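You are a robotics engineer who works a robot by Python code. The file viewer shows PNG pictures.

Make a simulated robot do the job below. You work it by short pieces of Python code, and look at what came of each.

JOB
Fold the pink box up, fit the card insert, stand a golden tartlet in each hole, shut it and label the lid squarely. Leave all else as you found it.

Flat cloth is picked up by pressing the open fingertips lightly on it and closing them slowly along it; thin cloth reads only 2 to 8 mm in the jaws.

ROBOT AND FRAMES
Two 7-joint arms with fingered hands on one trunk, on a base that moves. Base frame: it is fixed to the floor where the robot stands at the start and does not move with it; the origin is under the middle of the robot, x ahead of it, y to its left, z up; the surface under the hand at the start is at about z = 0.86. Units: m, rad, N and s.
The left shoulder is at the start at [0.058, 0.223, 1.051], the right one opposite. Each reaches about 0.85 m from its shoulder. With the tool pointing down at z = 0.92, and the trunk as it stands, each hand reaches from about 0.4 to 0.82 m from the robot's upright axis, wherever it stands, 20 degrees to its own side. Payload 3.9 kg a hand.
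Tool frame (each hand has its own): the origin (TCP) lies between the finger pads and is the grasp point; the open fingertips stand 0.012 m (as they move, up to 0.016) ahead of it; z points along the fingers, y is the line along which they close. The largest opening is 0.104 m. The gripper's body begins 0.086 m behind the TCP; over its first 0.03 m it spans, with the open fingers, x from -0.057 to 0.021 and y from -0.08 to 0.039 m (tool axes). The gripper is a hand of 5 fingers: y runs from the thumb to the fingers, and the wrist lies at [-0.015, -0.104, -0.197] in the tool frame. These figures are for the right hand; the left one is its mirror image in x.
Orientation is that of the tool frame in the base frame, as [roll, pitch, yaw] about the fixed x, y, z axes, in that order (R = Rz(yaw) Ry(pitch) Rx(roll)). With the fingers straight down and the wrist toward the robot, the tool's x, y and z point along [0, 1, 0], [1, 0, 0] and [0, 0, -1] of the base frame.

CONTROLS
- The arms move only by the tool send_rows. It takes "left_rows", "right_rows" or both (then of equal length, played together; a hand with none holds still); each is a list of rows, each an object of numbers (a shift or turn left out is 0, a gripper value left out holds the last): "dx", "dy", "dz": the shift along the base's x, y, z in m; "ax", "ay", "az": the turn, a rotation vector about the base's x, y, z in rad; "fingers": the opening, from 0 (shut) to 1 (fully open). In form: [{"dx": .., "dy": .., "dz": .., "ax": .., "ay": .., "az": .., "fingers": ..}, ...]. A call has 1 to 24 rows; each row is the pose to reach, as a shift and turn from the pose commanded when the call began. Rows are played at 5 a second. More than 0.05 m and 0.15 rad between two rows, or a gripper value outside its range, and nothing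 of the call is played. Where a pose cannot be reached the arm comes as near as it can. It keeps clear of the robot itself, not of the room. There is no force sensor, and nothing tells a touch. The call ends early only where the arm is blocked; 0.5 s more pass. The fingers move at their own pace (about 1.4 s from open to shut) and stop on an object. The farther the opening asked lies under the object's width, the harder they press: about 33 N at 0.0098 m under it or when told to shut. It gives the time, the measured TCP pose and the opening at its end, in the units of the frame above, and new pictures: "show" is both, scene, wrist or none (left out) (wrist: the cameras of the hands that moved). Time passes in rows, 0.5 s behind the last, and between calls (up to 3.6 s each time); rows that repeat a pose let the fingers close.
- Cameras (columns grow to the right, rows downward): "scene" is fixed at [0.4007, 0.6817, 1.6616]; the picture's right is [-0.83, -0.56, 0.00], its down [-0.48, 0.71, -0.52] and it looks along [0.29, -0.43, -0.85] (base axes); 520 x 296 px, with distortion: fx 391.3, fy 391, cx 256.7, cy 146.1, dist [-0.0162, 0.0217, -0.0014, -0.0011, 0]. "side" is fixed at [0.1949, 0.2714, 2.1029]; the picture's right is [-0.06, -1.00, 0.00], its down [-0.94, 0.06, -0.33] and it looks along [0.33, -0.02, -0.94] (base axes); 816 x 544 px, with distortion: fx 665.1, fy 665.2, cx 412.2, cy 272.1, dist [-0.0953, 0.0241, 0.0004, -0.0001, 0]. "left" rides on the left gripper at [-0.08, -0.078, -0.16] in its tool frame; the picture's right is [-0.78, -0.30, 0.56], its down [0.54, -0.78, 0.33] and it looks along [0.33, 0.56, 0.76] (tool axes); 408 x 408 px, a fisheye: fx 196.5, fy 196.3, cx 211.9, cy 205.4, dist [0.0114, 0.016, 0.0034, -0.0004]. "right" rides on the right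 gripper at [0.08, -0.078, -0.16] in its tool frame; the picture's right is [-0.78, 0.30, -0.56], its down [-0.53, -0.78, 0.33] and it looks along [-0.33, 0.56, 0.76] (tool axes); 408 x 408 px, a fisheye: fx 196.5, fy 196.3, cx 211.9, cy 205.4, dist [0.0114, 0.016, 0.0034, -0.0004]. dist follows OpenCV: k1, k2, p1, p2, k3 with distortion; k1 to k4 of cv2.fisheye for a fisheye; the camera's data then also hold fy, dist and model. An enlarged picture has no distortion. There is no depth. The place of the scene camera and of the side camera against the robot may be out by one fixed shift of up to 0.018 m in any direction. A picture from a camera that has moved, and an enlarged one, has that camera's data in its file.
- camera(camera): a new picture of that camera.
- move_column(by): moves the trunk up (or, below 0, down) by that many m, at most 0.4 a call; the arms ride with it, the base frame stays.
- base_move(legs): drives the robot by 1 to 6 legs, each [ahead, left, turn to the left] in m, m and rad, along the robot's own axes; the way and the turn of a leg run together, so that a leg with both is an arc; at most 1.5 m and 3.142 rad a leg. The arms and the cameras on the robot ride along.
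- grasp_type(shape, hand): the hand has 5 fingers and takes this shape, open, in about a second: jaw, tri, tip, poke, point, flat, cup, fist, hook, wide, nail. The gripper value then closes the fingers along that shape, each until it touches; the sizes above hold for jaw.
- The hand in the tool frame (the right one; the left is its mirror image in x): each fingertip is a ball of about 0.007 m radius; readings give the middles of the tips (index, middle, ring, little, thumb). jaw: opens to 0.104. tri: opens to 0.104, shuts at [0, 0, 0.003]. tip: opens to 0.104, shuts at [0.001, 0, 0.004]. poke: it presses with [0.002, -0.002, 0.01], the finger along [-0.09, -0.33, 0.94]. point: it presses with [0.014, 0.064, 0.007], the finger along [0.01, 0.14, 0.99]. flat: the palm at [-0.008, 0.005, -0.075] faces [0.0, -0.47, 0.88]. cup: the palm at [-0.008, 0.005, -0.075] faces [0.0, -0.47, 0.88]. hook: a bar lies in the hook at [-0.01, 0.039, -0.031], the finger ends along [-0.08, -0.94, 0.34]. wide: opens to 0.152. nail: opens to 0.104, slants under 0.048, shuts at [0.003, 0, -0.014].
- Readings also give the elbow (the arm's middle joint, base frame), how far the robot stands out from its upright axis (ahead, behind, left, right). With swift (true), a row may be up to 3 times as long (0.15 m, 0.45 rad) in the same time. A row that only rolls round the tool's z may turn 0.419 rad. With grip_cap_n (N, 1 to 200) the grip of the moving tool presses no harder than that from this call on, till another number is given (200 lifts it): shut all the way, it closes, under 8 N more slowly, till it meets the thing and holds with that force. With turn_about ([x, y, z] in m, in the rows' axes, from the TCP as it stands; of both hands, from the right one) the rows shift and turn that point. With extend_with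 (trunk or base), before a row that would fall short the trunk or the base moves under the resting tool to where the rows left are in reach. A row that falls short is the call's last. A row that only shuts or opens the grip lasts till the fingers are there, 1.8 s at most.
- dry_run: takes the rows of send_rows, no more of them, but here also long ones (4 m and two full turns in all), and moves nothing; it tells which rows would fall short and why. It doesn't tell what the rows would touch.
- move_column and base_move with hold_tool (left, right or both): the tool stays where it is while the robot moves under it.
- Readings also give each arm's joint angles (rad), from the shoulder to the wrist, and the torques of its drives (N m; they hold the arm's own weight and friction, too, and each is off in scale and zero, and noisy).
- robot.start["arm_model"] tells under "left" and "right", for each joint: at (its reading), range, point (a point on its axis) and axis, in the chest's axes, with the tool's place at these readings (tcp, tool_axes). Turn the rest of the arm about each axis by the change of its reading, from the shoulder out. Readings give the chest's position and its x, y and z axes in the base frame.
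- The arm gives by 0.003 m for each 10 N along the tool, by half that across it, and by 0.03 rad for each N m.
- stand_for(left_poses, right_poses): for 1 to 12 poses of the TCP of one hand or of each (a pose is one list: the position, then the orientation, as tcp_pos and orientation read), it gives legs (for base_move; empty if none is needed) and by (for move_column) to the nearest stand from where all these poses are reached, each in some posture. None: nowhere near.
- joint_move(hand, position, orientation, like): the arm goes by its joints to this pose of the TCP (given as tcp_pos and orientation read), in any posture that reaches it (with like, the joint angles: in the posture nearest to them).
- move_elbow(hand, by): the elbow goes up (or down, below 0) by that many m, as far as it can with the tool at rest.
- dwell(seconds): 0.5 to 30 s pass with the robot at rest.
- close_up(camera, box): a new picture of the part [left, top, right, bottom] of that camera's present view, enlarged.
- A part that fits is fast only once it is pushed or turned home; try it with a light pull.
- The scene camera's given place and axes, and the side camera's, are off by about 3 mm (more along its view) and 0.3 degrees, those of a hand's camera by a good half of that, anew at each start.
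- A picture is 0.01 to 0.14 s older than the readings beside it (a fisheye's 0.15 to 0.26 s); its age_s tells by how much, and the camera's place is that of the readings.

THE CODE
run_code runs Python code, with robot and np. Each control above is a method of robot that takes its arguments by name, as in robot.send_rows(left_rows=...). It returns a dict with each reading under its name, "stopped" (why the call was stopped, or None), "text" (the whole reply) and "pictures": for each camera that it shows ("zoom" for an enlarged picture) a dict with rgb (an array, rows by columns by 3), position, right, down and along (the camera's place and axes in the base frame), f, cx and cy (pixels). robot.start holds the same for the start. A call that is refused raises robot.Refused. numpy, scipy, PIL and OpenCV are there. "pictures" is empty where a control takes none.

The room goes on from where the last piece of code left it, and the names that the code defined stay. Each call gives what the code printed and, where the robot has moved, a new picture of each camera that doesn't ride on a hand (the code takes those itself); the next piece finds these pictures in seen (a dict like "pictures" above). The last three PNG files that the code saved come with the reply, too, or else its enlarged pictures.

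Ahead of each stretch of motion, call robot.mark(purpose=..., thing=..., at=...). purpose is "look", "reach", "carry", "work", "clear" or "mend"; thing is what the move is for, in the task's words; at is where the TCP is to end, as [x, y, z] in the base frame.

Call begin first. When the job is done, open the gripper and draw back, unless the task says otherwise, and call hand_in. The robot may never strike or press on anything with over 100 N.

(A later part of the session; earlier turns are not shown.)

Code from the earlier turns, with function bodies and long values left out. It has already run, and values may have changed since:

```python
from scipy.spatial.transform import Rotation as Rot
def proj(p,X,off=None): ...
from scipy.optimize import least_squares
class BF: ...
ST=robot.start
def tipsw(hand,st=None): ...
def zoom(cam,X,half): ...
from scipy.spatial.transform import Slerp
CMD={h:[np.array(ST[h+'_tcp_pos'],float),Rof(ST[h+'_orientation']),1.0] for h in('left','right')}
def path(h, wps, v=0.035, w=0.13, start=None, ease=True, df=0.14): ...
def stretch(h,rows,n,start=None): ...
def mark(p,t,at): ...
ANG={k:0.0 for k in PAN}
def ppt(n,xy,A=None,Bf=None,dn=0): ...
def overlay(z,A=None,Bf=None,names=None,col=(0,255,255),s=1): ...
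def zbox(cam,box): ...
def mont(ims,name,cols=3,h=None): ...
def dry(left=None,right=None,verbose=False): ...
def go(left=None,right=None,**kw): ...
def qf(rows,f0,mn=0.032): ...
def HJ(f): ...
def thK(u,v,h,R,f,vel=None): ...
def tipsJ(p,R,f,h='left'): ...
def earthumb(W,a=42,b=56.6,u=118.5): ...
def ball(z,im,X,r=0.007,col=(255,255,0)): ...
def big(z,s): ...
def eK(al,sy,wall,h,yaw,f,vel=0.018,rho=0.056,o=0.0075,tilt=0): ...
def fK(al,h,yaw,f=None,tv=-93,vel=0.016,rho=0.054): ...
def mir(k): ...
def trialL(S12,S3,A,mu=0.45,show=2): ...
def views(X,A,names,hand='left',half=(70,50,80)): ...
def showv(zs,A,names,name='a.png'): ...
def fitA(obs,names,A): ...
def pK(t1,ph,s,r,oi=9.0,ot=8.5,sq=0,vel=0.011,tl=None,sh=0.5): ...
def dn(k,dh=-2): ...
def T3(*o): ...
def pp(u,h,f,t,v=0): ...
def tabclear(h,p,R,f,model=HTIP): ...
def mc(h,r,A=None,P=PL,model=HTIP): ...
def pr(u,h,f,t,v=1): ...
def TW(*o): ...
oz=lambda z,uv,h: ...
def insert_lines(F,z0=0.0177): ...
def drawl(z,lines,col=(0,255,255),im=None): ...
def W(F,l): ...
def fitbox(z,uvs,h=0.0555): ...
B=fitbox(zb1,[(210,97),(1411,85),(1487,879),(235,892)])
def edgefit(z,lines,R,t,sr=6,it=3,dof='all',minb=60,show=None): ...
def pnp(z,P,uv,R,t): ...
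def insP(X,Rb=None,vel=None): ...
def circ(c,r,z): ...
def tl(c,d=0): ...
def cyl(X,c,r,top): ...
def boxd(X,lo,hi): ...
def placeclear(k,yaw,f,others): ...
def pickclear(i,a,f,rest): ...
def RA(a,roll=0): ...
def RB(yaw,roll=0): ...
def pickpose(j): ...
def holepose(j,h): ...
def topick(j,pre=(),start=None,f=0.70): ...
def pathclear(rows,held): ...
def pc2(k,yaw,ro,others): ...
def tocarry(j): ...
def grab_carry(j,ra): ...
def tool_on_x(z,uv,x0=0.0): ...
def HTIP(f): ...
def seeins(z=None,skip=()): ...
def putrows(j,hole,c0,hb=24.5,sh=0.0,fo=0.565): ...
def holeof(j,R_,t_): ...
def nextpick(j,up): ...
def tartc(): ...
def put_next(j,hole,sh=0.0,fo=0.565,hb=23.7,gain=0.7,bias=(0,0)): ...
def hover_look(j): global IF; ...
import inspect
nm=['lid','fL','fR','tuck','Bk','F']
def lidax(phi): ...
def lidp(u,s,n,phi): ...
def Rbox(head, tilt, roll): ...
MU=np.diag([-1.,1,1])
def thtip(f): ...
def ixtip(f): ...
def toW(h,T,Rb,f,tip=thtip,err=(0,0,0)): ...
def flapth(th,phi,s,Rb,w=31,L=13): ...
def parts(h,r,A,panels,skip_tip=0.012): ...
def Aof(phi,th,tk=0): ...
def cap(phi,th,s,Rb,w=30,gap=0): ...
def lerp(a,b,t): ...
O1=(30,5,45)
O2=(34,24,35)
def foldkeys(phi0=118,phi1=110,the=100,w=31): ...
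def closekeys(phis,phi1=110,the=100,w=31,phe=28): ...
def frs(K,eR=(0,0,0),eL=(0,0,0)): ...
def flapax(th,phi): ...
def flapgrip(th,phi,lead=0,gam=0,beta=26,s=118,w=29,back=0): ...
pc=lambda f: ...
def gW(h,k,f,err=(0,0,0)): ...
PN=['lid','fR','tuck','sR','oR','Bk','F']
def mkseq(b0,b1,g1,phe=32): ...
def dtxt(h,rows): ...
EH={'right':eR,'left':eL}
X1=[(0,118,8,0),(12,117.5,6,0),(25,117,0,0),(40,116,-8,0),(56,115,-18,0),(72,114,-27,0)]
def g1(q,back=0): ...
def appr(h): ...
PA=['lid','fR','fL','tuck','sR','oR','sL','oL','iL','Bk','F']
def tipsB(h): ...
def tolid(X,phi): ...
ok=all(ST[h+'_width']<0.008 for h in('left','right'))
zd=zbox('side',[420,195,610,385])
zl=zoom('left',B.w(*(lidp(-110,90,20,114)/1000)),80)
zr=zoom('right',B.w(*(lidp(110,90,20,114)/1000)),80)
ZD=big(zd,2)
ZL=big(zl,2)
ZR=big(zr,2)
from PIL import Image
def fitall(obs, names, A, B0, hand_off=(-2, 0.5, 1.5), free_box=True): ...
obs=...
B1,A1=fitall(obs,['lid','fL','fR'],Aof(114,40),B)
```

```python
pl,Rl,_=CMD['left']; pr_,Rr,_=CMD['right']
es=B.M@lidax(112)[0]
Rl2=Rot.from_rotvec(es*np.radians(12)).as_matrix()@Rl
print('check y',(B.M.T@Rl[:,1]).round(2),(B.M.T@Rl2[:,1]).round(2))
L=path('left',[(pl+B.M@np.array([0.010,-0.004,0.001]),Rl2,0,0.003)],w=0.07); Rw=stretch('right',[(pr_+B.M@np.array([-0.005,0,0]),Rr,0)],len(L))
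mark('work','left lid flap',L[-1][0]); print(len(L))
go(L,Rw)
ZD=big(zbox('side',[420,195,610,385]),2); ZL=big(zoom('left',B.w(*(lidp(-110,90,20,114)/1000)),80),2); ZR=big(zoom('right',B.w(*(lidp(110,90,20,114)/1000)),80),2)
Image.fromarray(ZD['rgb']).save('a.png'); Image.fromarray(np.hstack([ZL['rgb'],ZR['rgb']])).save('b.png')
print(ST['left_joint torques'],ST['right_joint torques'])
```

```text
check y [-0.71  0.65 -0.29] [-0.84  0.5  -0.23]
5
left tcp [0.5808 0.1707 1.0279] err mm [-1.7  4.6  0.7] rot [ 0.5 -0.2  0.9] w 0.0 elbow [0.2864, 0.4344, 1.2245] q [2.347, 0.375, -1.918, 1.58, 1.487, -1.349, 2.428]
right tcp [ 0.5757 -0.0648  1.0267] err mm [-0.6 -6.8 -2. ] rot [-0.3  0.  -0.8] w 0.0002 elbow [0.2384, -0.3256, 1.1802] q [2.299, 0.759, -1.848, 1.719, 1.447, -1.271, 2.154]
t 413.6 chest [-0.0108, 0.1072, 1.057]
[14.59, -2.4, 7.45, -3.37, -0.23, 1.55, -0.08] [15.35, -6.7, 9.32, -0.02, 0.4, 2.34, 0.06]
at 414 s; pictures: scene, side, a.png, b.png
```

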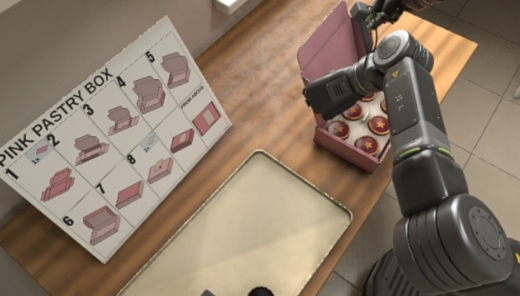

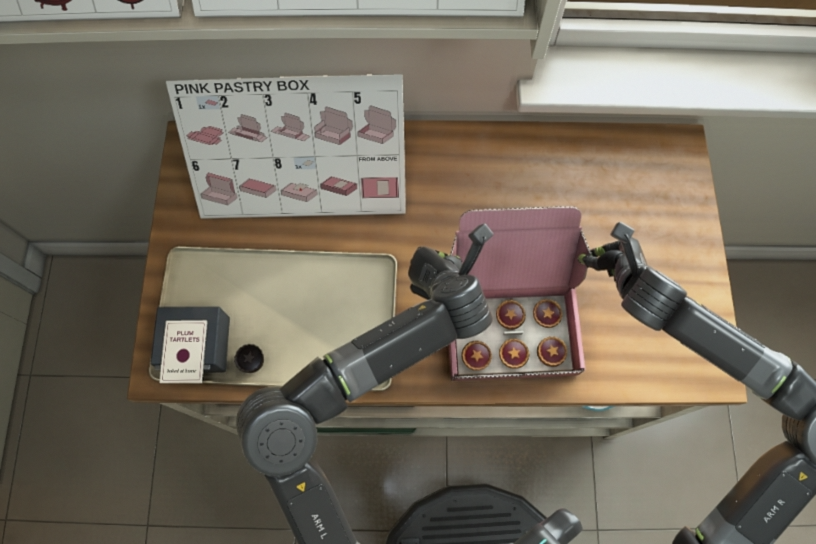

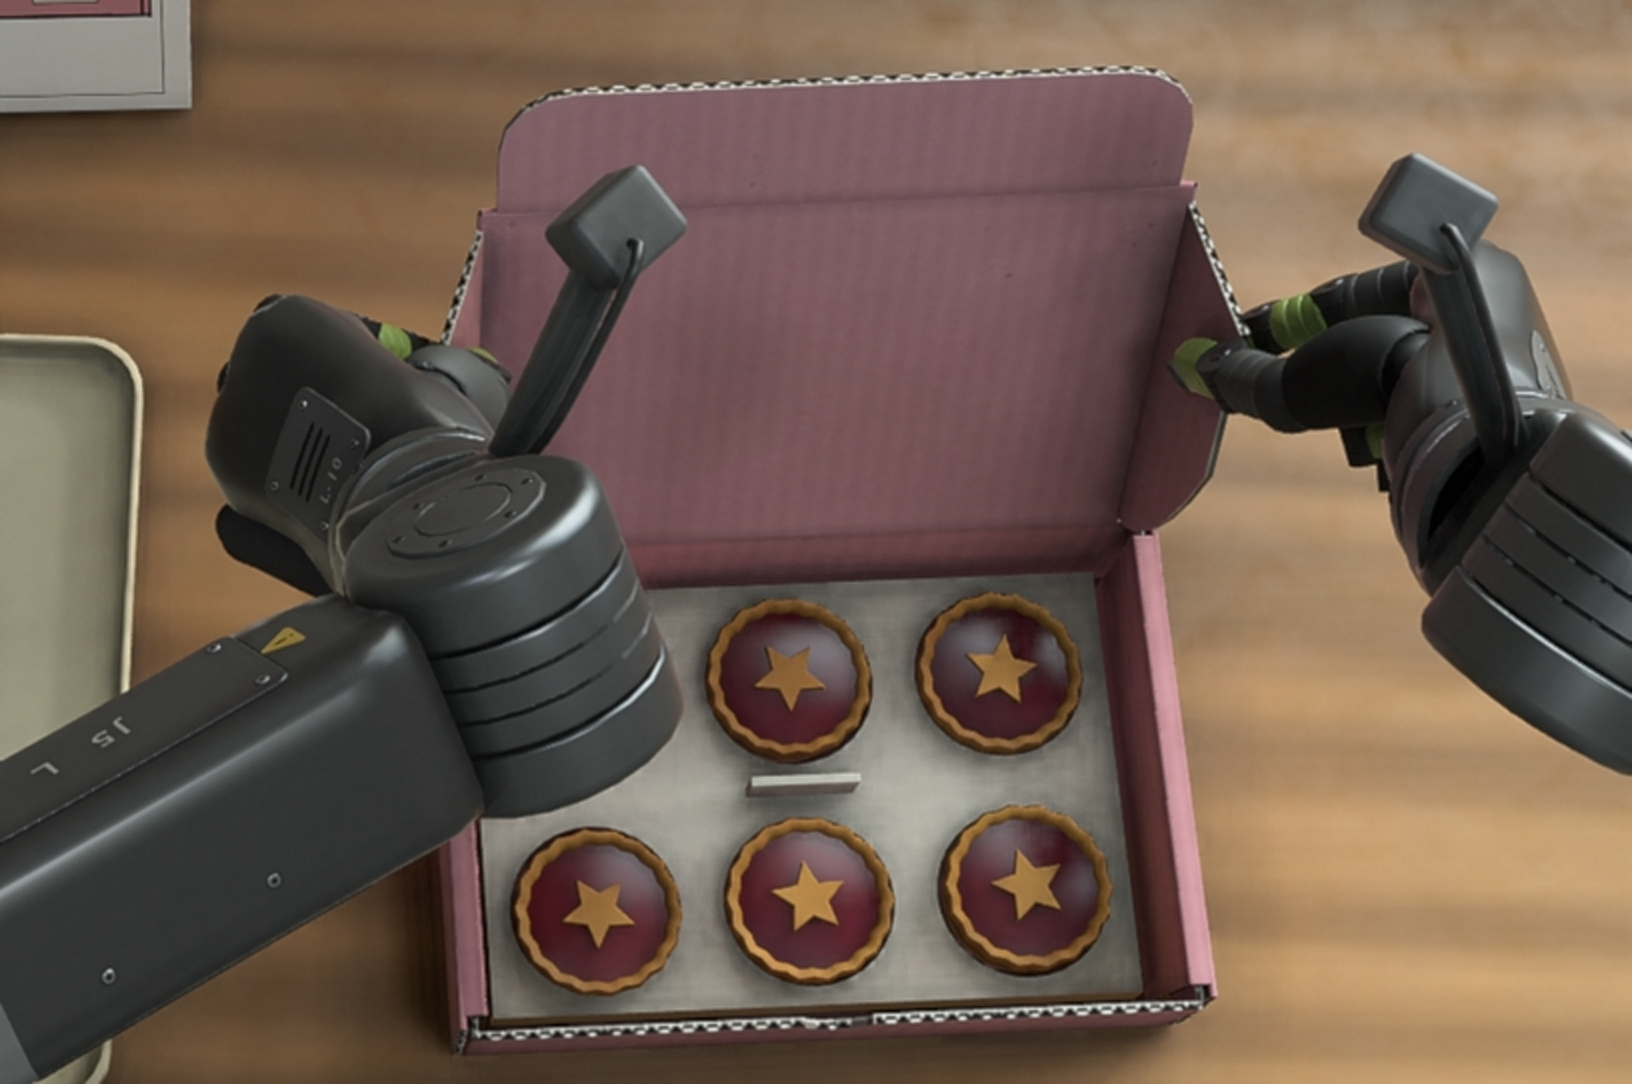

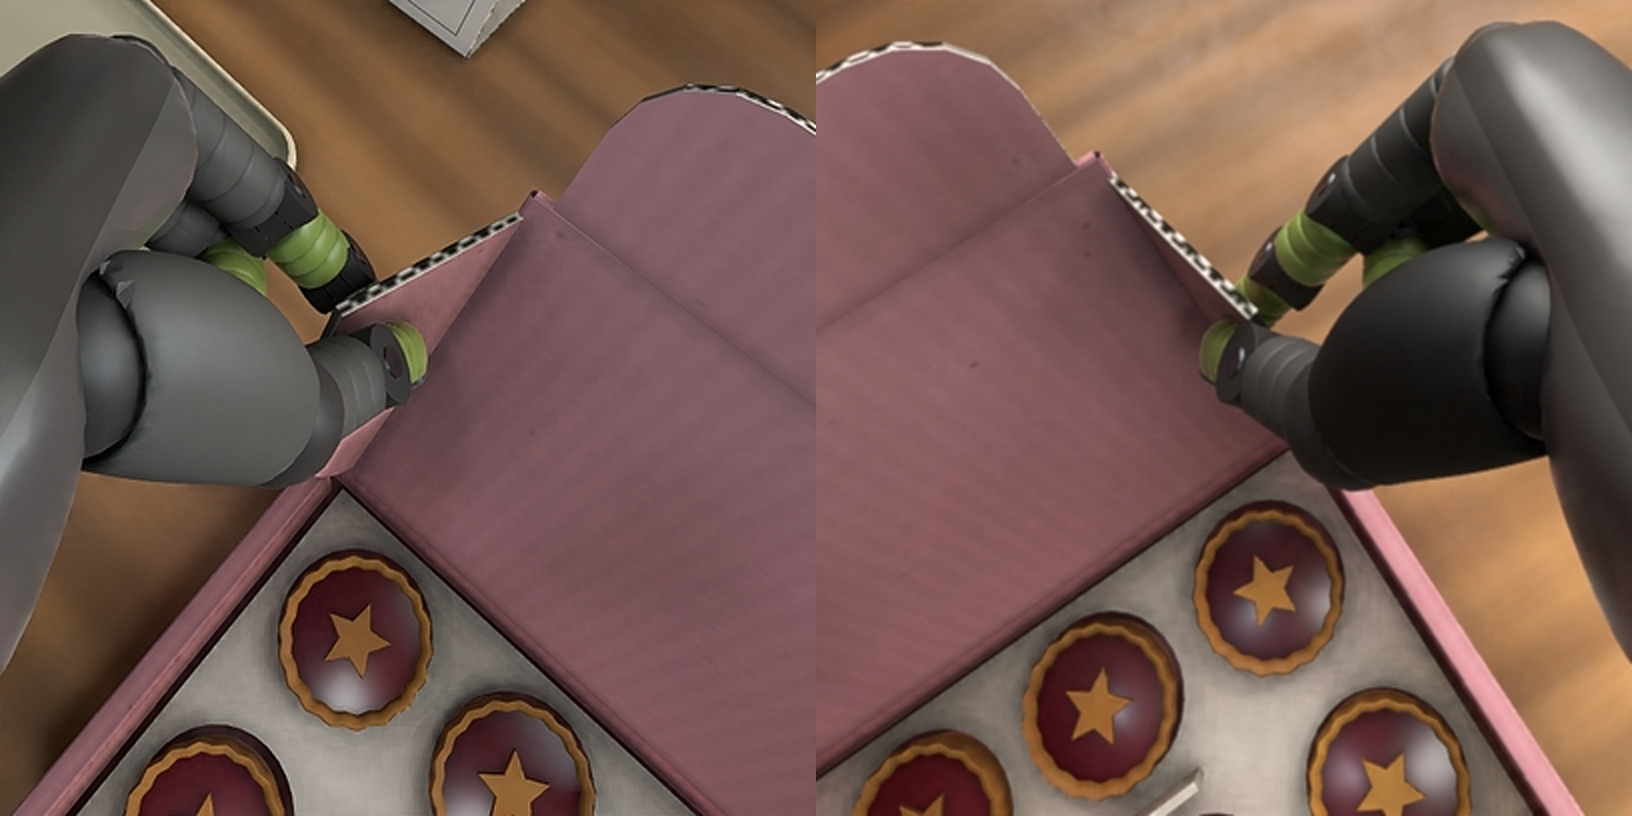

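```python
obs=[(ZD,'B',(112.3,75,55.5),(1133,536),0),(ZD,'B',(112.3,-75,55.5),(1190,986),0),(ZD,'B',(-112.3,-75,55.5),(489,1015),0),
(ZD,'lid',(108.5,282.5),(1195,184),0),(ZD,'lid',(-108.5,282.5),(480,211),0),(ZD,'fR',(152,261),(1244,338),0),(ZD,'fR',(152,198),(1210,478),0),(ZD,'fL',(-152,261),(446,342),0),
(ZL,'lid',(-108.5,282.5),(533,193),1),(ZL,'fL',(-152,261),(338,308),1),(ZR,'lid',(108.5,282.5),(1096-816,155),1),(ZR,'fR',(152,261),(1254-816,315),1)]
B1,A1=fitall(obs,['lid','fL','fR'],Aof(114,60),B)
mont([overlay(ZD,A1,B1,names=nm+['sL','sR']),overlay(ZL,A1,B1,names=nm),overlay(ZR,A1,B1,names=nm)],'a.png',3,560)
B_old=B; B=B1; ANG.update(A1); PH=93-A1['lid']
for h in('left','right'): print(h,tolid(tipsB(h),PH).round(1),tolid(B.l(CMD[h][0])*1000,PH).round(1))
```

```text
box [0.4792 0.0532 0.86  ] -0.77 {'lid': -21.3, 'fL': 70.2, 'fR': 77.5} [-0.1  0.4  0.  -0.3 -0.8 -0.1  0.2  1.1  0.5  1.4 -0.2 -1.2 -0.8 -0.1 -0.8  6.2 -0.2 -0.8  1.2  0.   1.5 -0.6  0.1 -1.1]
left [[-123.8  111.2   22. ]
 [-113.8  112.7   28.2]] [[-114.3  112.    27.1]]
right [[118.  108.4  23.7]
 [108.  110.8  32.6]] [[109.9 112.   30.6]]
at 414 s; pictures: a.png
```

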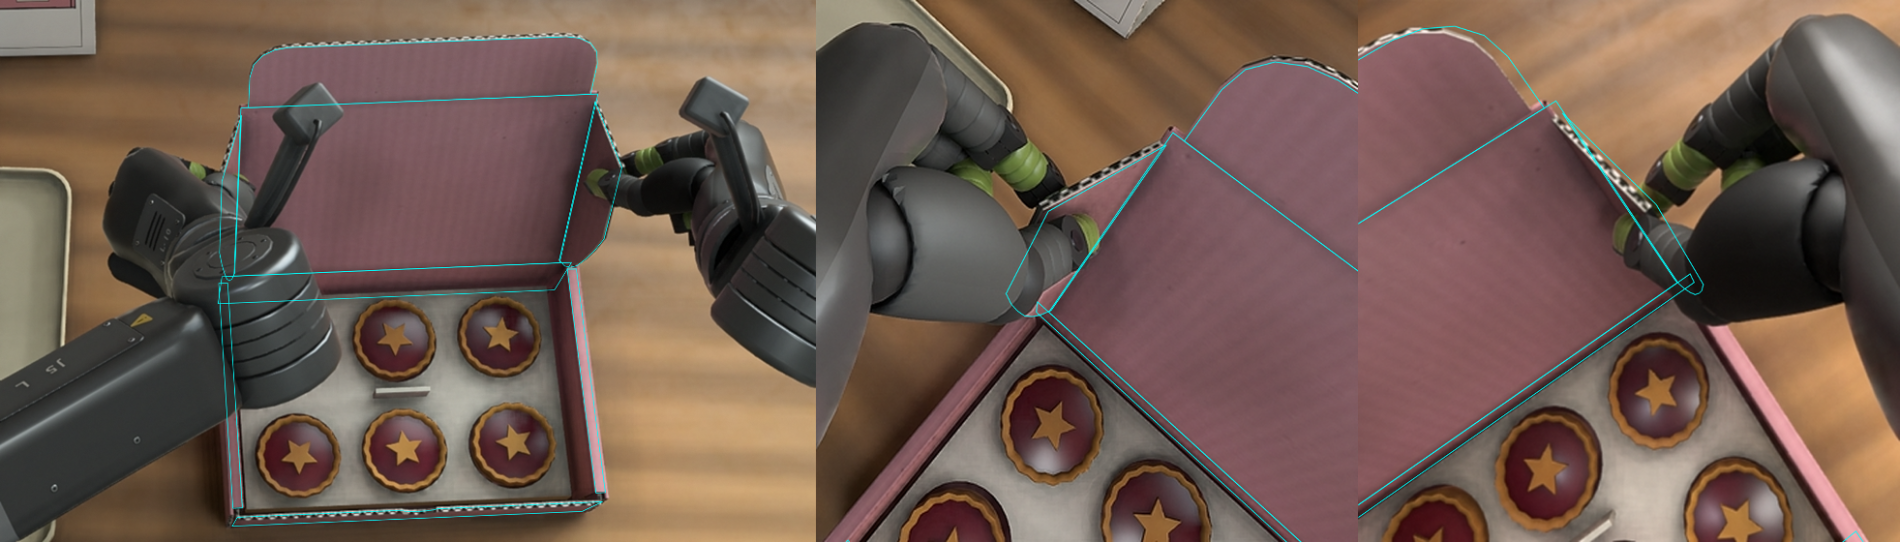

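```python
EH={'right':np.array([-1.5,2.,2.5]),'left':np.array([-2.0,2.0,0.])}
OC=(18,5,40)
def loop(h):
    Rg=toW(h,np.zeros(3),Rbox(*OC),0.4)[1]; Rm=Slerp([0,1],Rot.from_matrix([CMD[h][1],Rg])); wps=[]
    for du,n,s,t,f in[(10,46,108,0.08,0.28),(32,56,104,0.3,0.42),(55,38,100,0.6,0.42),(56,14,97,0.85,0.42),(44,6,96,1,0.42)]:
        Rw=Rm(t).as_matrix(); Rb=B.M.T@Rw
        if h=='left': Rb=MU@Rb@MU
        wps.append(toW(h,lidp(108.5+du,s,n,116),Rb,f,err=EH[h])+(0.016,))
    return path(h,wps,w=0.14)
LP={h:loop(h) for h in('left','right')}; n=max(len(r) for r in LP.values()); print(n)
LP={h:qf(stretch(h,LP[h],n),0.0) for h in LP}
for h in LP:
    print(h,[round(r[2],2) for r in LP[h]])
    for th,ph in[(32,118),(45,116),(58,114),(58,118)]:
        print(' ',th,ph,[ '%.0f%s'%min((v[0],a[0]) for a,v in parts(h,r,Aof(ph,th),PA).items()) for r in LP[h]])
print(dry(LP['left'],LP['right']))
```

```text
12
left [0.07, 0.21, 0.31, 0.38, 0.42, 0.42, 0.42, 0.42, 0.42, 0.42, 0.42, 0.42]
  32 118 ['-0i', '-7i', '7i', '18i', '25i', '24t', '20t', '17t', '14t', '14t', '12t', '9t']
  45 116 ['-8i', '5i', '13t', '12t', '16t', '16t', '17t', '19t', '22t', '25t', '24t', '21t']
  58 114 ['-1i', '4t', '0t', '3t', '11t', '17t', '23t', '28t', '32t', '36t', '34t', '30t']
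  58 118 ['-5i', '8t', '6t', '10t', '17t', '20t', '24t', '27t', '30t', '33t', '30t', '27t']
right [0.06, 0.19, 0.3, 0.37, 0.42, 0.42, 0.42, 0.42, 0.42, 0.42, 0.42, 0.42]
  32 118 ['-1i', '-8i', '1i', '10i', '18i', '24i', '19t', '15t', '11t', '10t', '8t', '6t']
  45 116 ['-8i', '-0i', '13i', '14t', '16t', '15t', '15t', '16t', '18t', '21t', '20t', '18t']
  58 114 ['-7i', '9t', '5t', '3t', '9t', '14t', '19t', '24t', '28t', '33t', '30t', '27t']
  58 118 ['-7i', '5i', '10t', '10t', '16t', '18t', '21t', '23t', '26t', '29t', '27t', '23t']
True
at 414 s; pictures: scene, side
```

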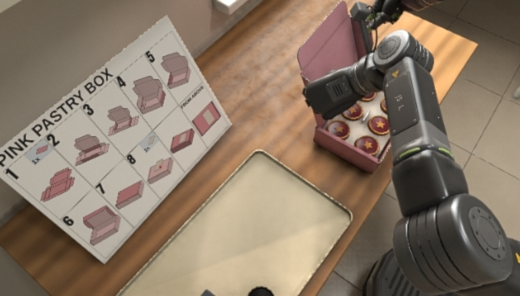

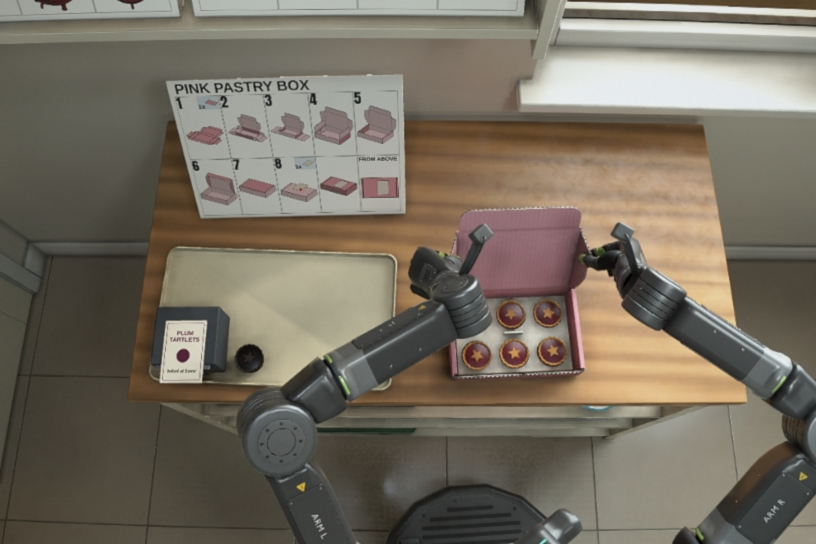

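```python
mark('reach','outer faces of the lid flaps',LP['left'][-1][0])
go(LP['left'],LP['right'],grip_cap_n=200)
def pics(phi=114,s=90):
    global ZD,ZL,ZR
    ZD=big(zbox('side',[420,195,610,385]),2); ZL=big(zoom('left',B.w(*(lidp(-110,s,20,phi)/1000)),80),2); ZR=big(zoom('right',B.w(*(lidp(110,s,20,phi)/1000)),80),2)
    Image.fromarray(ZD['rgb']).save('a.png'); Image.fromarray(np.hstack([ZL['rgb'],ZR['rgb']])).save('b.png')
pics()
```

```text
left tcp [0.6256 0.1975 1.0071] err mm [-2.5 -0.8 -0.3] rot [-0.1 -0.1  0.1] w 0.0438 elbow [0.2972, 0.515, 1.0902] q [1.861, 0.648, -1.491, 1.225, 2.061, -0.857, 0.337]
right tcp [ 0.622  -0.0933  1.0081] err mm [-2.2 -0.9 -1.8] rot [-0.1  0.3 -0.1] w 0.0449 elbow [0.2636, -0.3384, 1.0813] q [1.855, 0.822, -1.47, 1.157, 2.187, -0.993, 0.129]
t 416.9 chest [-0.0103, 0.1077, 1.057]
at 417 s; pictures: scene, side, a.png, b.png
```

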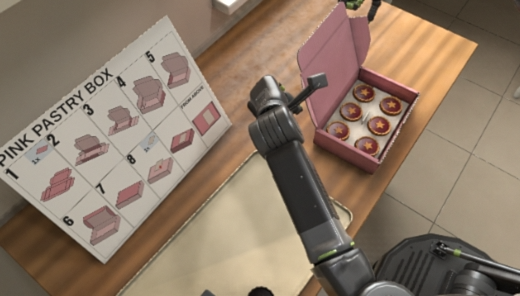

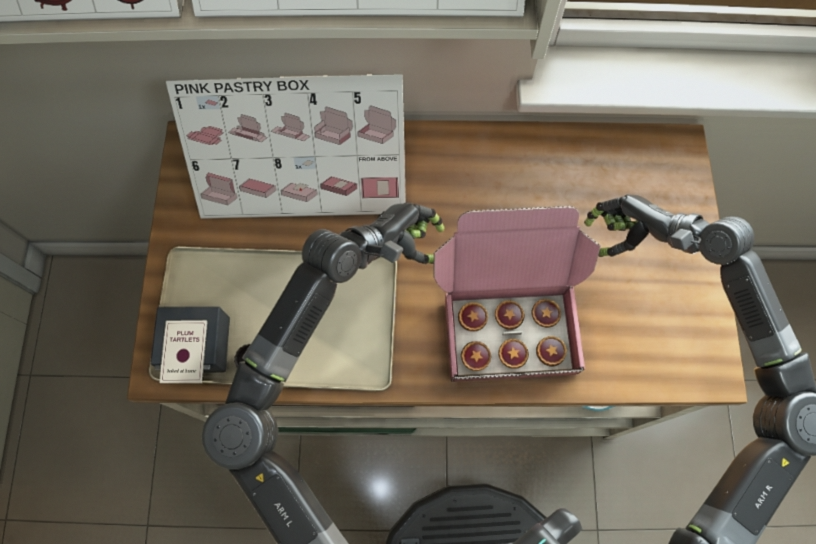

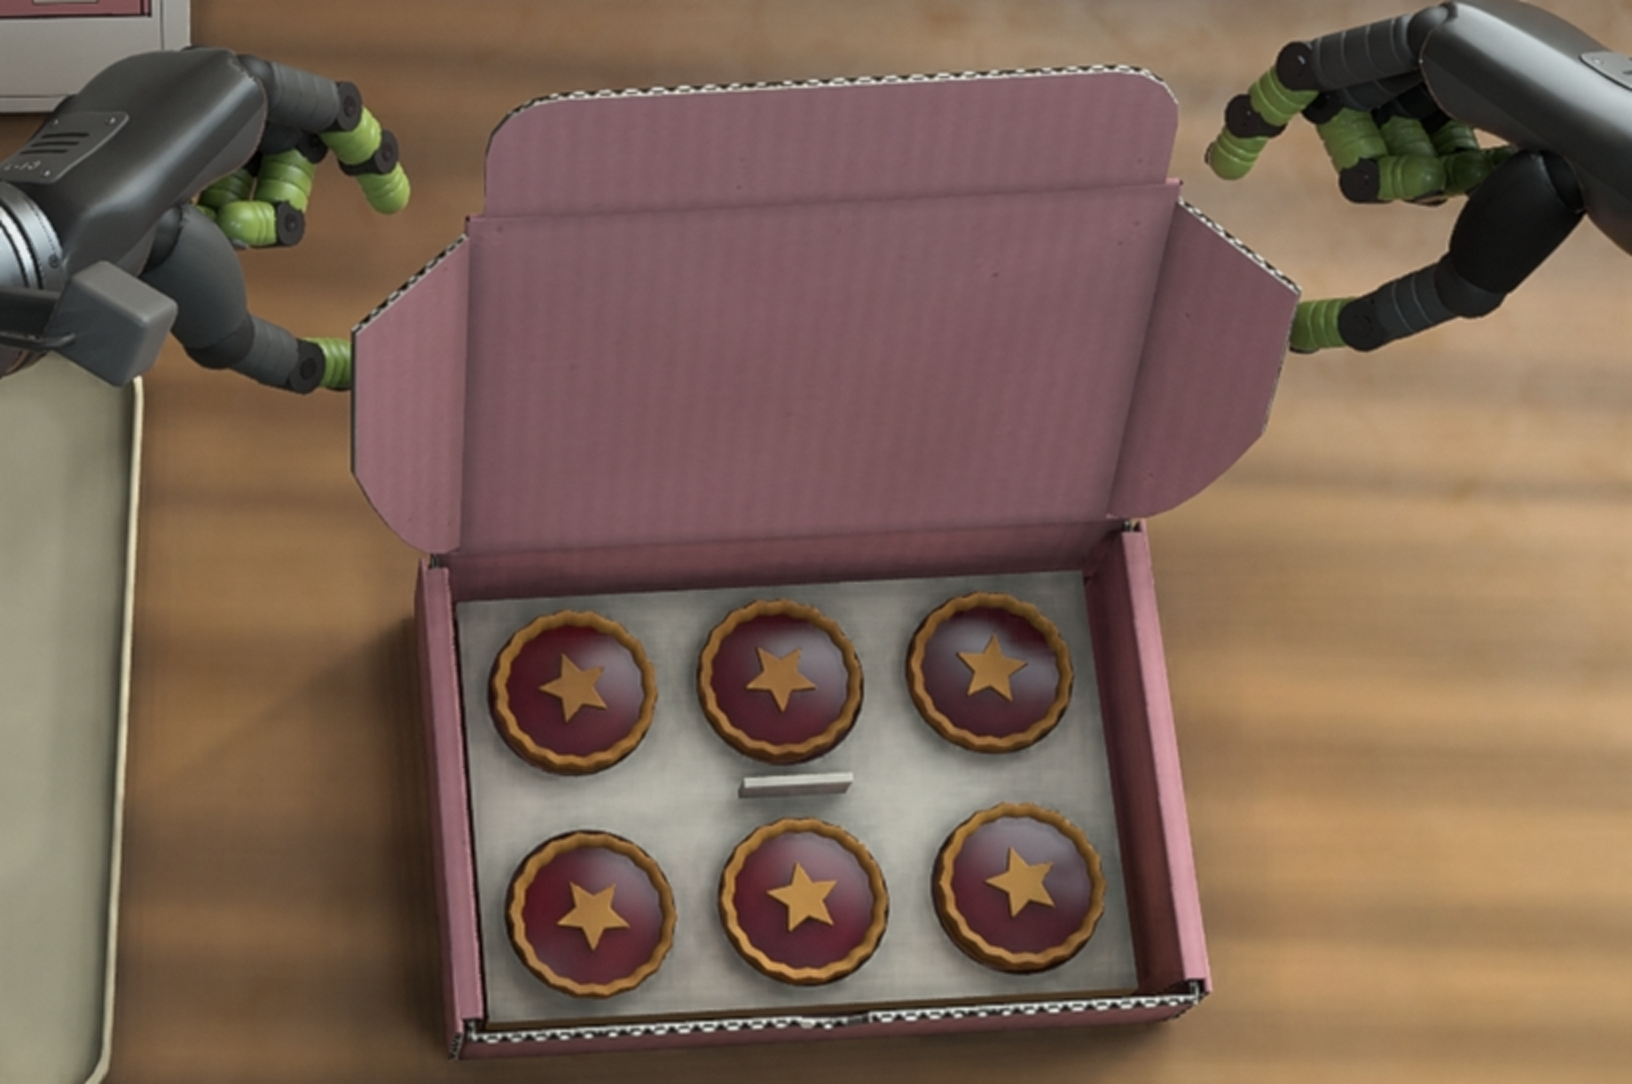

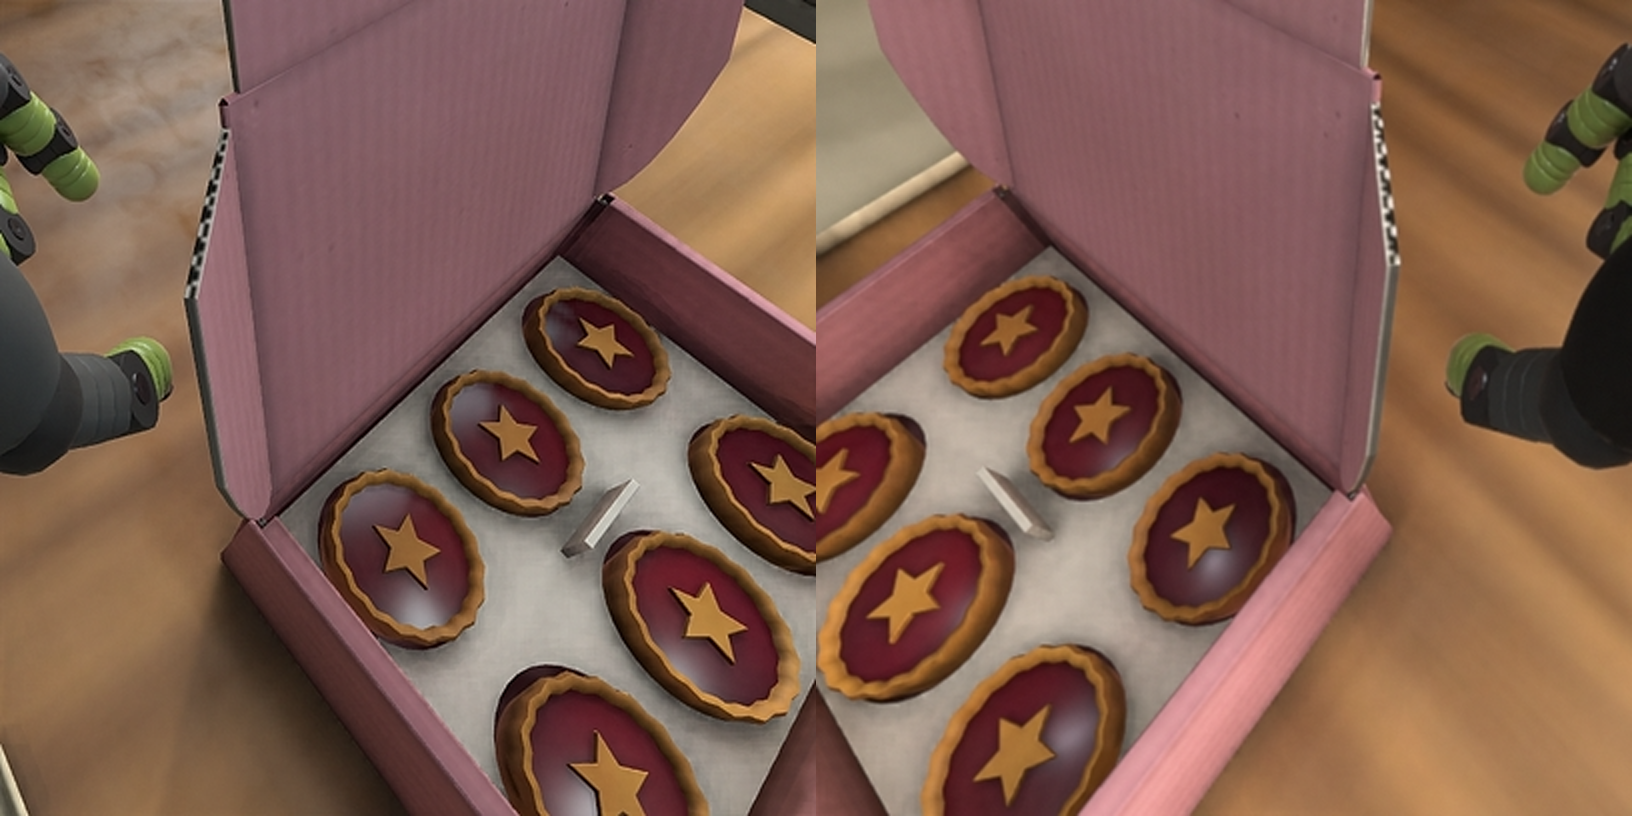

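```python
obs=[(ZD,'B',(-112.3,75,55.5),(448,568),0),(ZD,'B',(112.3,75,55.5),(1122,533),0),(ZD,'B',(112.3,-75,55.5),(1184,980),0),(ZD,'B',(-112.3,-75,55.5),(481,1018),0),
(ZD,'lid',(108.5,282.5),(1181,181),0),(ZD,'lid',(-108.5,282.5),(467,218),0),(ZD,'fR',(152,261),(1299,291),0),(ZD,'fR',(152,198),(1266,430),0),(ZD,'fL',(-152,261),(355,330),0),(ZD,'fL',(-152,198),(354,472),0),
(ZL,'lid',(-108.5,282.5),(225,102),1),(ZL,'fL',(-152,261),(191,296),1),(ZL,'fL',(-152,198),(220,486),1),(ZR,'lid',(108.5,282.5),(1377-816,74),1),(ZR,'fR',(152,261),(1394-816,264),1),(ZR,'fR',(152,198),(1372-816,450),1)]
B1,A1=fitall(obs,['lid','fL','fR'],Aof(114,40),B)
B=B1; ANG.update(A1); PH=93-A1['lid']
mont([overlay(ZD,names=nm+['sL','sR']),overlay(ZL,names=nm+['sL','sR']),overlay(ZR,names=nm+['sL','sR'])],'a.png',3,560)
for h in('left','right'): print(h,tolid(tipsB(h),PH).round(1),ST[h+'_fingertips'][0],ST[h+'_fingertips'][4])
```

```text
box [0.4795 0.0557 0.86  ] -0.1 {'lid': -21.2, 'fL': 32.6, 'fR': 37.7} [-0.3  0.  -0.   0.1  0.1  0.1  0.2  0.1  0.1  1.   0.3  0.6  0.8 -0.3 -0.5  1.2 -0.5  0.3 -0.3  0.3  0.1 -1.  -0.3 -1.1  0.6 -0.6 -0.3 -1.2  0.3 -2.2 -0.1
 -0.3]
left [[-130.9  122.   -46.3]
 [-150.1   95.6    2.5]] [0.0006, 0.0286, 0.0039] [0.0003, -0.03, 0.0026]
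right [[137.9 121.5 -43.1]
 [155.7  95.1   6.3]] [-0.0002, 0.0285, 0.0041] [0.0001, -0.0303, 0.0031]
at 417 s; pictures: a.png
```

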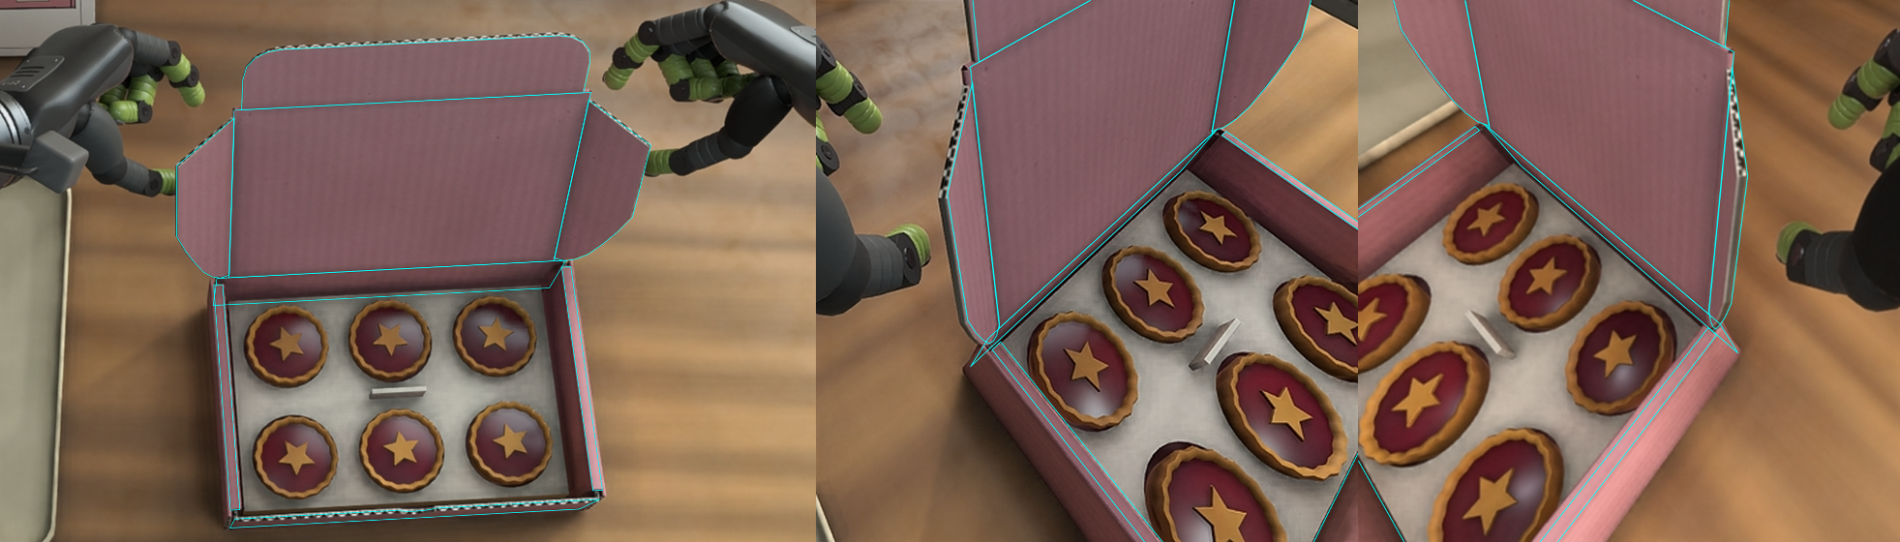

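```python
def facept(th,phi,s,w):
    es,d,m=flapax(th,phi); return lidp(108.5,s,0,phi)+w*d+8.3*m,m
def foldkeys2(s=106,w=33):
    K=[]; TH=[30,42,54,66,78,90,100]; PHs=[114,110,105,100,96,93,91]; fe=cap(91,100,s,Rbox(*O1),w-2,gap=2)[1]
    for th,phi in zip(TH,PHs):
        t=(th-30)/70; Rb=Rbox(*lerp(OC,O1,t)); T,m=facept(th,phi,s,w-2*t); K.append((T,Rb,0.42+(fe-0.42)*t,th,phi,m))
    return K
def closekeys2(phis,s0=106,s1=116,w=31,phi1=91,phe=28,the=100,gap=0.5):
    K=[]
    for phi in phis:
        t=(phi1-phi)/(phi1-phe); Rb=Rbox(*lerp(O1,O2,t)); T,f,ix=cap(phi,the,s0+(s1-s0)*t,Rb,w,gap); K.append((T,Rb,f,the,phi,flapax(the,phi)[2]))
    return K
FK=foldkeys2(); CK=closekeys2([83,75,67,59,51,43,35,28])
for k in FK+CK: print(k[0].round(1),'f %.2f'%k[2],k[3],round(k[4]),{a:v[0] for a,v in parts('right',toW('right',*k[:3]),Aof(k[4],k[3]),PN).items() if v[0]<15})
pre=[(lidp(152.5,96,5,PH),Rbox(*OC),0.42)]
for mu in(0.45,0.9):
    o,rs=fsim2(frs(pre+FK+CK),['lid','fR','fL'],ANG,['lid','fR','fL','tuck'],pairs=[('fR','sR'),('fL','sL'),('fR','iR'),('fL','iL')],mu=mu)
```

```text
[141.2 114.9 154.6] f 0.42 30 114 {'thumb': -2.9, 'thumb_tip': -0.9}
[138.3 101.8 159. ] f 0.40 42 110 {'thumb': 0.2, 'thumb_tip': 0.2}
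[134.2  87.2 161.9] f 0.39 54 105 {'thumb': 1.8, 'thumb_tip': 0.2}
[129.1  73.3 162.9] f 0.37 66 100 {'index_tip': 13.2, 'thumb': 3.2, 'thumb_tip': 0.2}
[123.2  62.3 162.5] f 0.36 78 96 {'index': 13.1, 'index_tip': 8.3, 'thumb': 4.3, 'thumb_tip': 0.2}
[116.8  54.6 161.5] f 0.34 90 93 {'index': 9.8, 'index_tip': 4.3, 'thumb': 5.1, 'thumb_tip': 0.1}
[111.3  50.2 160.5] f 0.33 100 91 {'index': 7.9, 'index_tip': 1.9, 'curl': 9.4, 'thumb': 5.4, 'thumb_tip': 0.1}
[111.3  35.5 156.6] f 0.31 100 83 {'index': 7.2, 'index_tip': 0.3, 'curl': 10.1, 'thumb': 5.5, 'thumb_tip': 0.1}
[111.3  21.3 150.6] f 0.31 100 75 {'index': 7.8, 'index_tip': 0.3, 'curl': 10.8, 'thumb': 5.4, 'thumb_tip': 0.1}
[111.3   8.  142.6] f 0.31 100 67 {'index': 8.4, 'index_tip': 0.3, 'curl': 11.4, 'thumb': 5.3, 'thumb_tip': 0.2}
[111.3  -4.3 132.7] f 0.32 100 59 {'index': 8.8, 'index_tip': 0.2, 'curl': 11.9, 'thumb': 5.2, 'thumb_tip': 0.2}
[111.3 -15.2 121.2] f 0.34 100 51 {'index': 9.2, 'index_tip': 0.2, 'curl': 12.2, 'thumb': 5.1, 'thumb_tip': 0.2}
[111.3 -24.6 108.1] f 0.35 100 43 {'index': 9.5, 'index_tip': 0.2, 'curl': 12.2, 'thumb': 5.0, 'thumb_tip': 0.2}
[111.3 -32.1  93.7] f 0.38 100 35 {'index': 4.9, 'index_tip': 0.1, 'curl': 12.0, 'thumb': 4.8, 'thumb_tip': 0.2}
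[111.3 -37.1  80.2] f 0.40 100 28 {'index': 4.9, 'index_tip': 0.1, 'curl': 11.6, 'thumb': 4.7, 'thumb_tip': 0.2}
0 lid -21 fR 38 fL 33 |  | net [0. 0. 0.] Mu 0.00 low 137
1 lid -21 fR 38 fL 33 | l:thumb-fL 0.2 | net [ 0.2 -0.   0.1] Mu 0.01 low 148
2 lid -15 fR 38 fL 38 | r:thumb-fR 0.1 l:thumb-fL 0.6 | net [ 0.4 -0.3  0.4] Mu 0.09 low 152
3 lid -6 fR 38 fL 38 | r:thumb-fR 0.1 l:thumb-fL 0.9 | net [ 0.7 -0.5  0.3] Mu 0.10 low 155
4 lid 4 fR 38 fL 36 | l:thumb-fL 0.7 | net [ 0.6 -0.4  0.1] Mu 0.07 low 156
5 lid 12 fR 38 fL 36 | l:thumb-fL 1.1 | net [ 1.  -0.6  0.1] Mu 0.10 low 155
6 lid 18 fR 37 fL 34 | l:thumb-fL 1.6 fR-sR 1.9 fL-sL 1.3 | net [ 1.5 -0.9 -0.1] Mu 0.14 low 154
7 lid 23 fR 36 fL 32 | l:thumb-lid 0.5 r:thumb-lid 0.5 r:thumb-fR 0.5 l:thumb-fL 0.5 fR-sR 4.9 fL-sL 3.8 | net [-0.  -1.2 -0.4] Mu 0.18 low 154
8 lid 30 fR 32 fL 28 | l:thumb-lid 0.5 r:thumb-lid 0.5 r:thumb-fR 0.5 l:thumb-fL 0.5 fR-sR 9.9 fL-sL 8.2 fR-iR 1.4 | net [ 0.  -2.2 -0.1] Mu 0.33 low 150
9 lid 38 fR 29 fL 24 | l:thumb-lid 0.7 r:thumb-lid 0.7 r:thumb-fR 0.7 l:thumb-fL 0.7 fR-sR 14.2 fL-sL 11.8 fR-iR 1.2 | net [ 0.  -2.7 -0.5] Mu 0.38 low 144
10 lid 46 fR 25 fL 13 | l:thumb-lid 0.6 r:thumb-lid 0.6 r:thumb-fR 0.6 l:thumb-fL 1.0 fR-sR 17.8 fL-sL 7.4 | net [ 0.1 -2.7 -0.8] Mu 0.36 low 136
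11 lid 54 fR 32 fL 6 | l:thumb-fL 1.5 fR-sR 11.5 fL-sL 4.6 fR-iR 3.5 | net [ 0.2 -1.5 -0.7] Mu 0.20 low 126
12 lid 62 fR 33 fL 0 | l:thumb-fL 2.0 fR-sR 0.4 fL-sL 3.7 fR-iR 4.2 | net [ 0.  -1.8 -1.2] Mu 0.23 low 114
13 lid 70 fR 32 fL -3 | l:thumb-fL 2.2 fL-sL 4.6 fR-iR 3.8 | net [-0.1 -1.8 -1.6] Mu 0.22 low 101
14 lid 78 fR 32 fL -7 | l:thumb-fL 2.4 fL-sL 6.3 fR-iR 3.7 | net [-0.3 -1.7 -2. ] Mu 0.21 low 87
15 lid 84 fR 33 fL -9 | l:thumb-fL 2.6 fL-sL 8.2 fR-iR 3.4 | net [-0.4 -1.6 -2.4] Mu 0.20 low 73
0 lid -21 fR 38 fL 33 |  | net [0. 0. 0.] Mu 0.00 low 137
1 lid -21 fR 38 fL 34 | l:thumb-fL 0.2 | net [0.2 0.  0.1] Mu 0.01 low 148
2 lid -15 fR 39 fL 39 | r:thumb-fR 0.1 l:thumb-fL 0.6 | net [ 0.4 -0.3  0.8] Mu 0.11 low 152
3 lid -9 fR 47 fL 47 | r:thumb-fR 1.4 l:thumb-fL 2.1 | net [ 0.8 -0.5  2.7] Mu 0.30 low 155
4 lid -3 fR 59 fL 59 | r:thumb-fR 3.4 l:thumb-fL 4.2 | net [ 0.8 -1.   6.3] Mu 0.60 low 156
5 lid 1 fR 72 fL 72 | r:thumb-fR 6.0 l:thumb-fL 6.2 | net [ 0.3 -2.2 10.7] Mu 1.01 low 155
6 lid 4 fR 87 fL 87 | r:thumb-fR 8.0 l:thumb-fL 8.0 | net [ 0.  -3.6 13.5] Mu 1.32 low 154
7 lid 7 fR 101 fL 101 | r:thumb-fR 9.7 l:thumb-fL 9.7 | net [-0.  -4.4 14.7] Mu 1.46 low 154
8 lid 15 fR 101 fL 101 | r:thumb-fR 9.2 l:thumb-fL 9.2 | net [ 0.  -6.3 13.6] Mu 1.49 low 150
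9 lid 22 fR 100 fL 100 | r:thumb-fR 9.0 l:thumb-fL 9.0 | net [-0.  -8.1 12.2] Mu 1.50 low 144
10 lid 30 fR 100 fL 100 | r:thumb-fR 8.8 l:thumb-fL 8.8 | net [-0.  -9.6 10.6] Mu 1.47 low 136
11 lid 38 fR 100 fL 100 | r:thumb-fR 8.5 l:thumb-fL 8.5 | net [  0.  -10.8   8.8] Mu 1.41 low 126
12 lid 45 fR 100 fL 100 | r:thumb-fR 8.3 l:thumb-fL 8.3 | net [ -0.  -11.7   6.9] Mu 1.33 low 114
13 lid 53 fR 100 fL 100 | r:thumb-fR 8.1 l:thumb-fL 8.1 | net [  0.  -12.3   4.9] Mu 1.22 low 101
14 lid 61 fR 100 fL 100 | r:thumb-fR 7.9 l:thumb-fL 7.9 | net [  0.  -12.5   2.8] Mu 1.09 low 87
15 lid 67 fR 99 fL 99 | r:thumb-fR 7.7 l:thumb-fL 7.7 | net [  0.  -12.4   1.1] Mu 0.97 low 73
at 417 s; pictures: none, as the robot has not moved
```

```python
def foldkeys3(s=104,w=32,Os=(8,12,20),phs=(114,113,111,108,105,102,100)):
    K=[]; TH=[28,42,55,67,79,90,100]; fe=cap(phs[-1],100,s,Rbox(*O1),31,gap=2)[1]
    for th,phi in zip(TH,phs):
        t=np.clip((th-50)/50,0,1); Rb=Rbox(*lerp(Os,O1,t)); T,a,pj=flapth(th,phi,s-2*(th-28)/72,Rb,w-t)
        K.append((T,Rb,0.42+(fe-0.42)*t,th,phi,flapax(th,phi)[2],a))
    return K
FK=foldkeys3()
for k in FK: print(k[0].round(1),'f %.2f'%k[2],k[3],round(k[4]),'a %.0f'%k[6],{a:v[0] for a,v in parts('right',toW('right',*k[:3]),Aof(k[4],k[3]),PN).items() if v[0]<15})
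pre=[(FK[0][0]+[10,2,0],*FK[0][1:3])]
import io,contextlib
def run(K,eR_=(0,0,0),eL_=(0,0,0),mu=0.45,quiet=True):
    buf=io.StringIO()
    with contextlib.redirect_stdout(buf): o,rs=fsim2(frs(K,eR_,eL_),['lid','fR','fL'],ANG,['lid','fR','fL','tuck'],pairs=[('fR','sR'),('fL','sL')],mu=mu)
    if not quiet: print(buf.getvalue())
    return ' | '.join('%.0f %.0f %.0f'%(a['lid'],a['fR'],a['fL']) for a in o[2:])
run(pre+FK,quiet=False)
for e1,e2 in[((0,3,0),(0,3,0)),((0,-3,0),(0,-3,0)),((3,2,0),(3,-2,0)),((-3,-2,0),(-3,2,0))]: print(e1,e2,run(pre+FK,e1,e2))
print('mu .3',run(pre+FK,mu=0.3)); print('mu .9',run(pre+FK,mu=0.9))
```

```text
[149.5 117.2 151.4] f 0.42 28 114 a 29 {'thumb': -1.2, 'thumb_tip': 2.9}
[143.3 107.4 155.1] f 0.42 42 113 a 29 {'thumb': -1.3, 'thumb_tip': 2.2}
[134.5  97.9 157.8] f 0.41 55 111 a 35 {'thumb': -1.5, 'thumb_tip': 0.3}
[128.5  87.5 159.9] f 0.39 67 108 a 48 {'index': 14.7, 'index_tip': 14.4, 'thumb': 1.2, 'thumb_tip': 0.2}
[122.6  78.6 160.7] f 0.37 79 105 a 62 {'index': 9.8, 'index_tip': 9.0, 'thumb': 3.3, 'thumb_tip': 0.2}
[116.8  71.  160.5] f 0.36 90 102 a 75 {'index': 8.4, 'index_tip': 5.1, 'curl': 13.5, 'thumb': 4.7, 'thumb_tip': 0.1}
[111.3  66.5 160. ] f 0.34 100 100 a 86 {'index': 6.5, 'index_tip': 2.0, 'curl': 7.7, 'thumb': 5.4, 'thumb_tip': 0.1}
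0 lid -21 fR 38 fL 33 |  | net [0. 0. 0.] Mu 0.00 low 144
1 lid -21 fR 38 fL 33 |  | net [0. 0. 0.] Mu 0.00 low 144
2 lid -20 fR 44 fL 44 | r:thumb-fR 0.8 l:thumb-fL 1.5 | net [0.6 0.1 1. ] Mu 0.09 low 148
3 lid -18 fR 57 fL 57 | r:thumb-fR 2.1 l:thumb-fL 2.7 | net [ 0.6 -0.1  2.1] Mu 0.19 low 151
4 lid -12 fR 62 fL 62 | r:thumb-fR 3.7 l:thumb-fL 4.4 | net [ 0.8 -0.5  1.9] Mu 0.24 low 153
5 lid -9 fR 74 fL 74 | r:thumb-fR 6.1 l:thumb-fL 6.1 | net [ 0.1 -0.6  4.9] Mu 0.48 low 154
6 lid -5 fR 87 fL 87 | r:thumb-fR 7.6 l:thumb-fL 7.6 | net [ 0.  -0.9  5.9] Mu 0.57 low 154
7 lid -2 fR 100 fL 100 | r:thumb-fR 9.2 l:thumb-fL 9.2 | net [ 0.  -0.7  3.5] Mu 0.36 low 153

(0, 3, 0) (0, 3, 0) -19 41 41 | -15 50 50 | -3 38 37 | 3 38 36 | 9 38 34 | 13 38 33
(0, -3, 0) (0, -3, 0) -19 45 44 | -18 58 58 | -13 65 65 | -9 76 76 | -5 88 88 | -3 99 99
(3, 2, 0) (3, -2, 0) -20 38 49 | -18 52 61 | -13 57 70 | -9 68 82 | -5 80 94 | -3 93 106
(-3, -2, 0) (-3, 2, 0) -19 48 38 | -17 61 51 | -5 53 41 | 3 56 33 | 12 41 33 | 16 38 33
mu .3 -19 43 43 | -9 43 43 | -1 38 36 | 4 38 36 | 10 38 34 | 14 38 33
mu .9 -20 44 44 | -18 57 57 | -14 65 65 | -11 76 76 | -7 88 88 | -4 99 99
at 417 s; pictures: none, as the robot has not moved
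```

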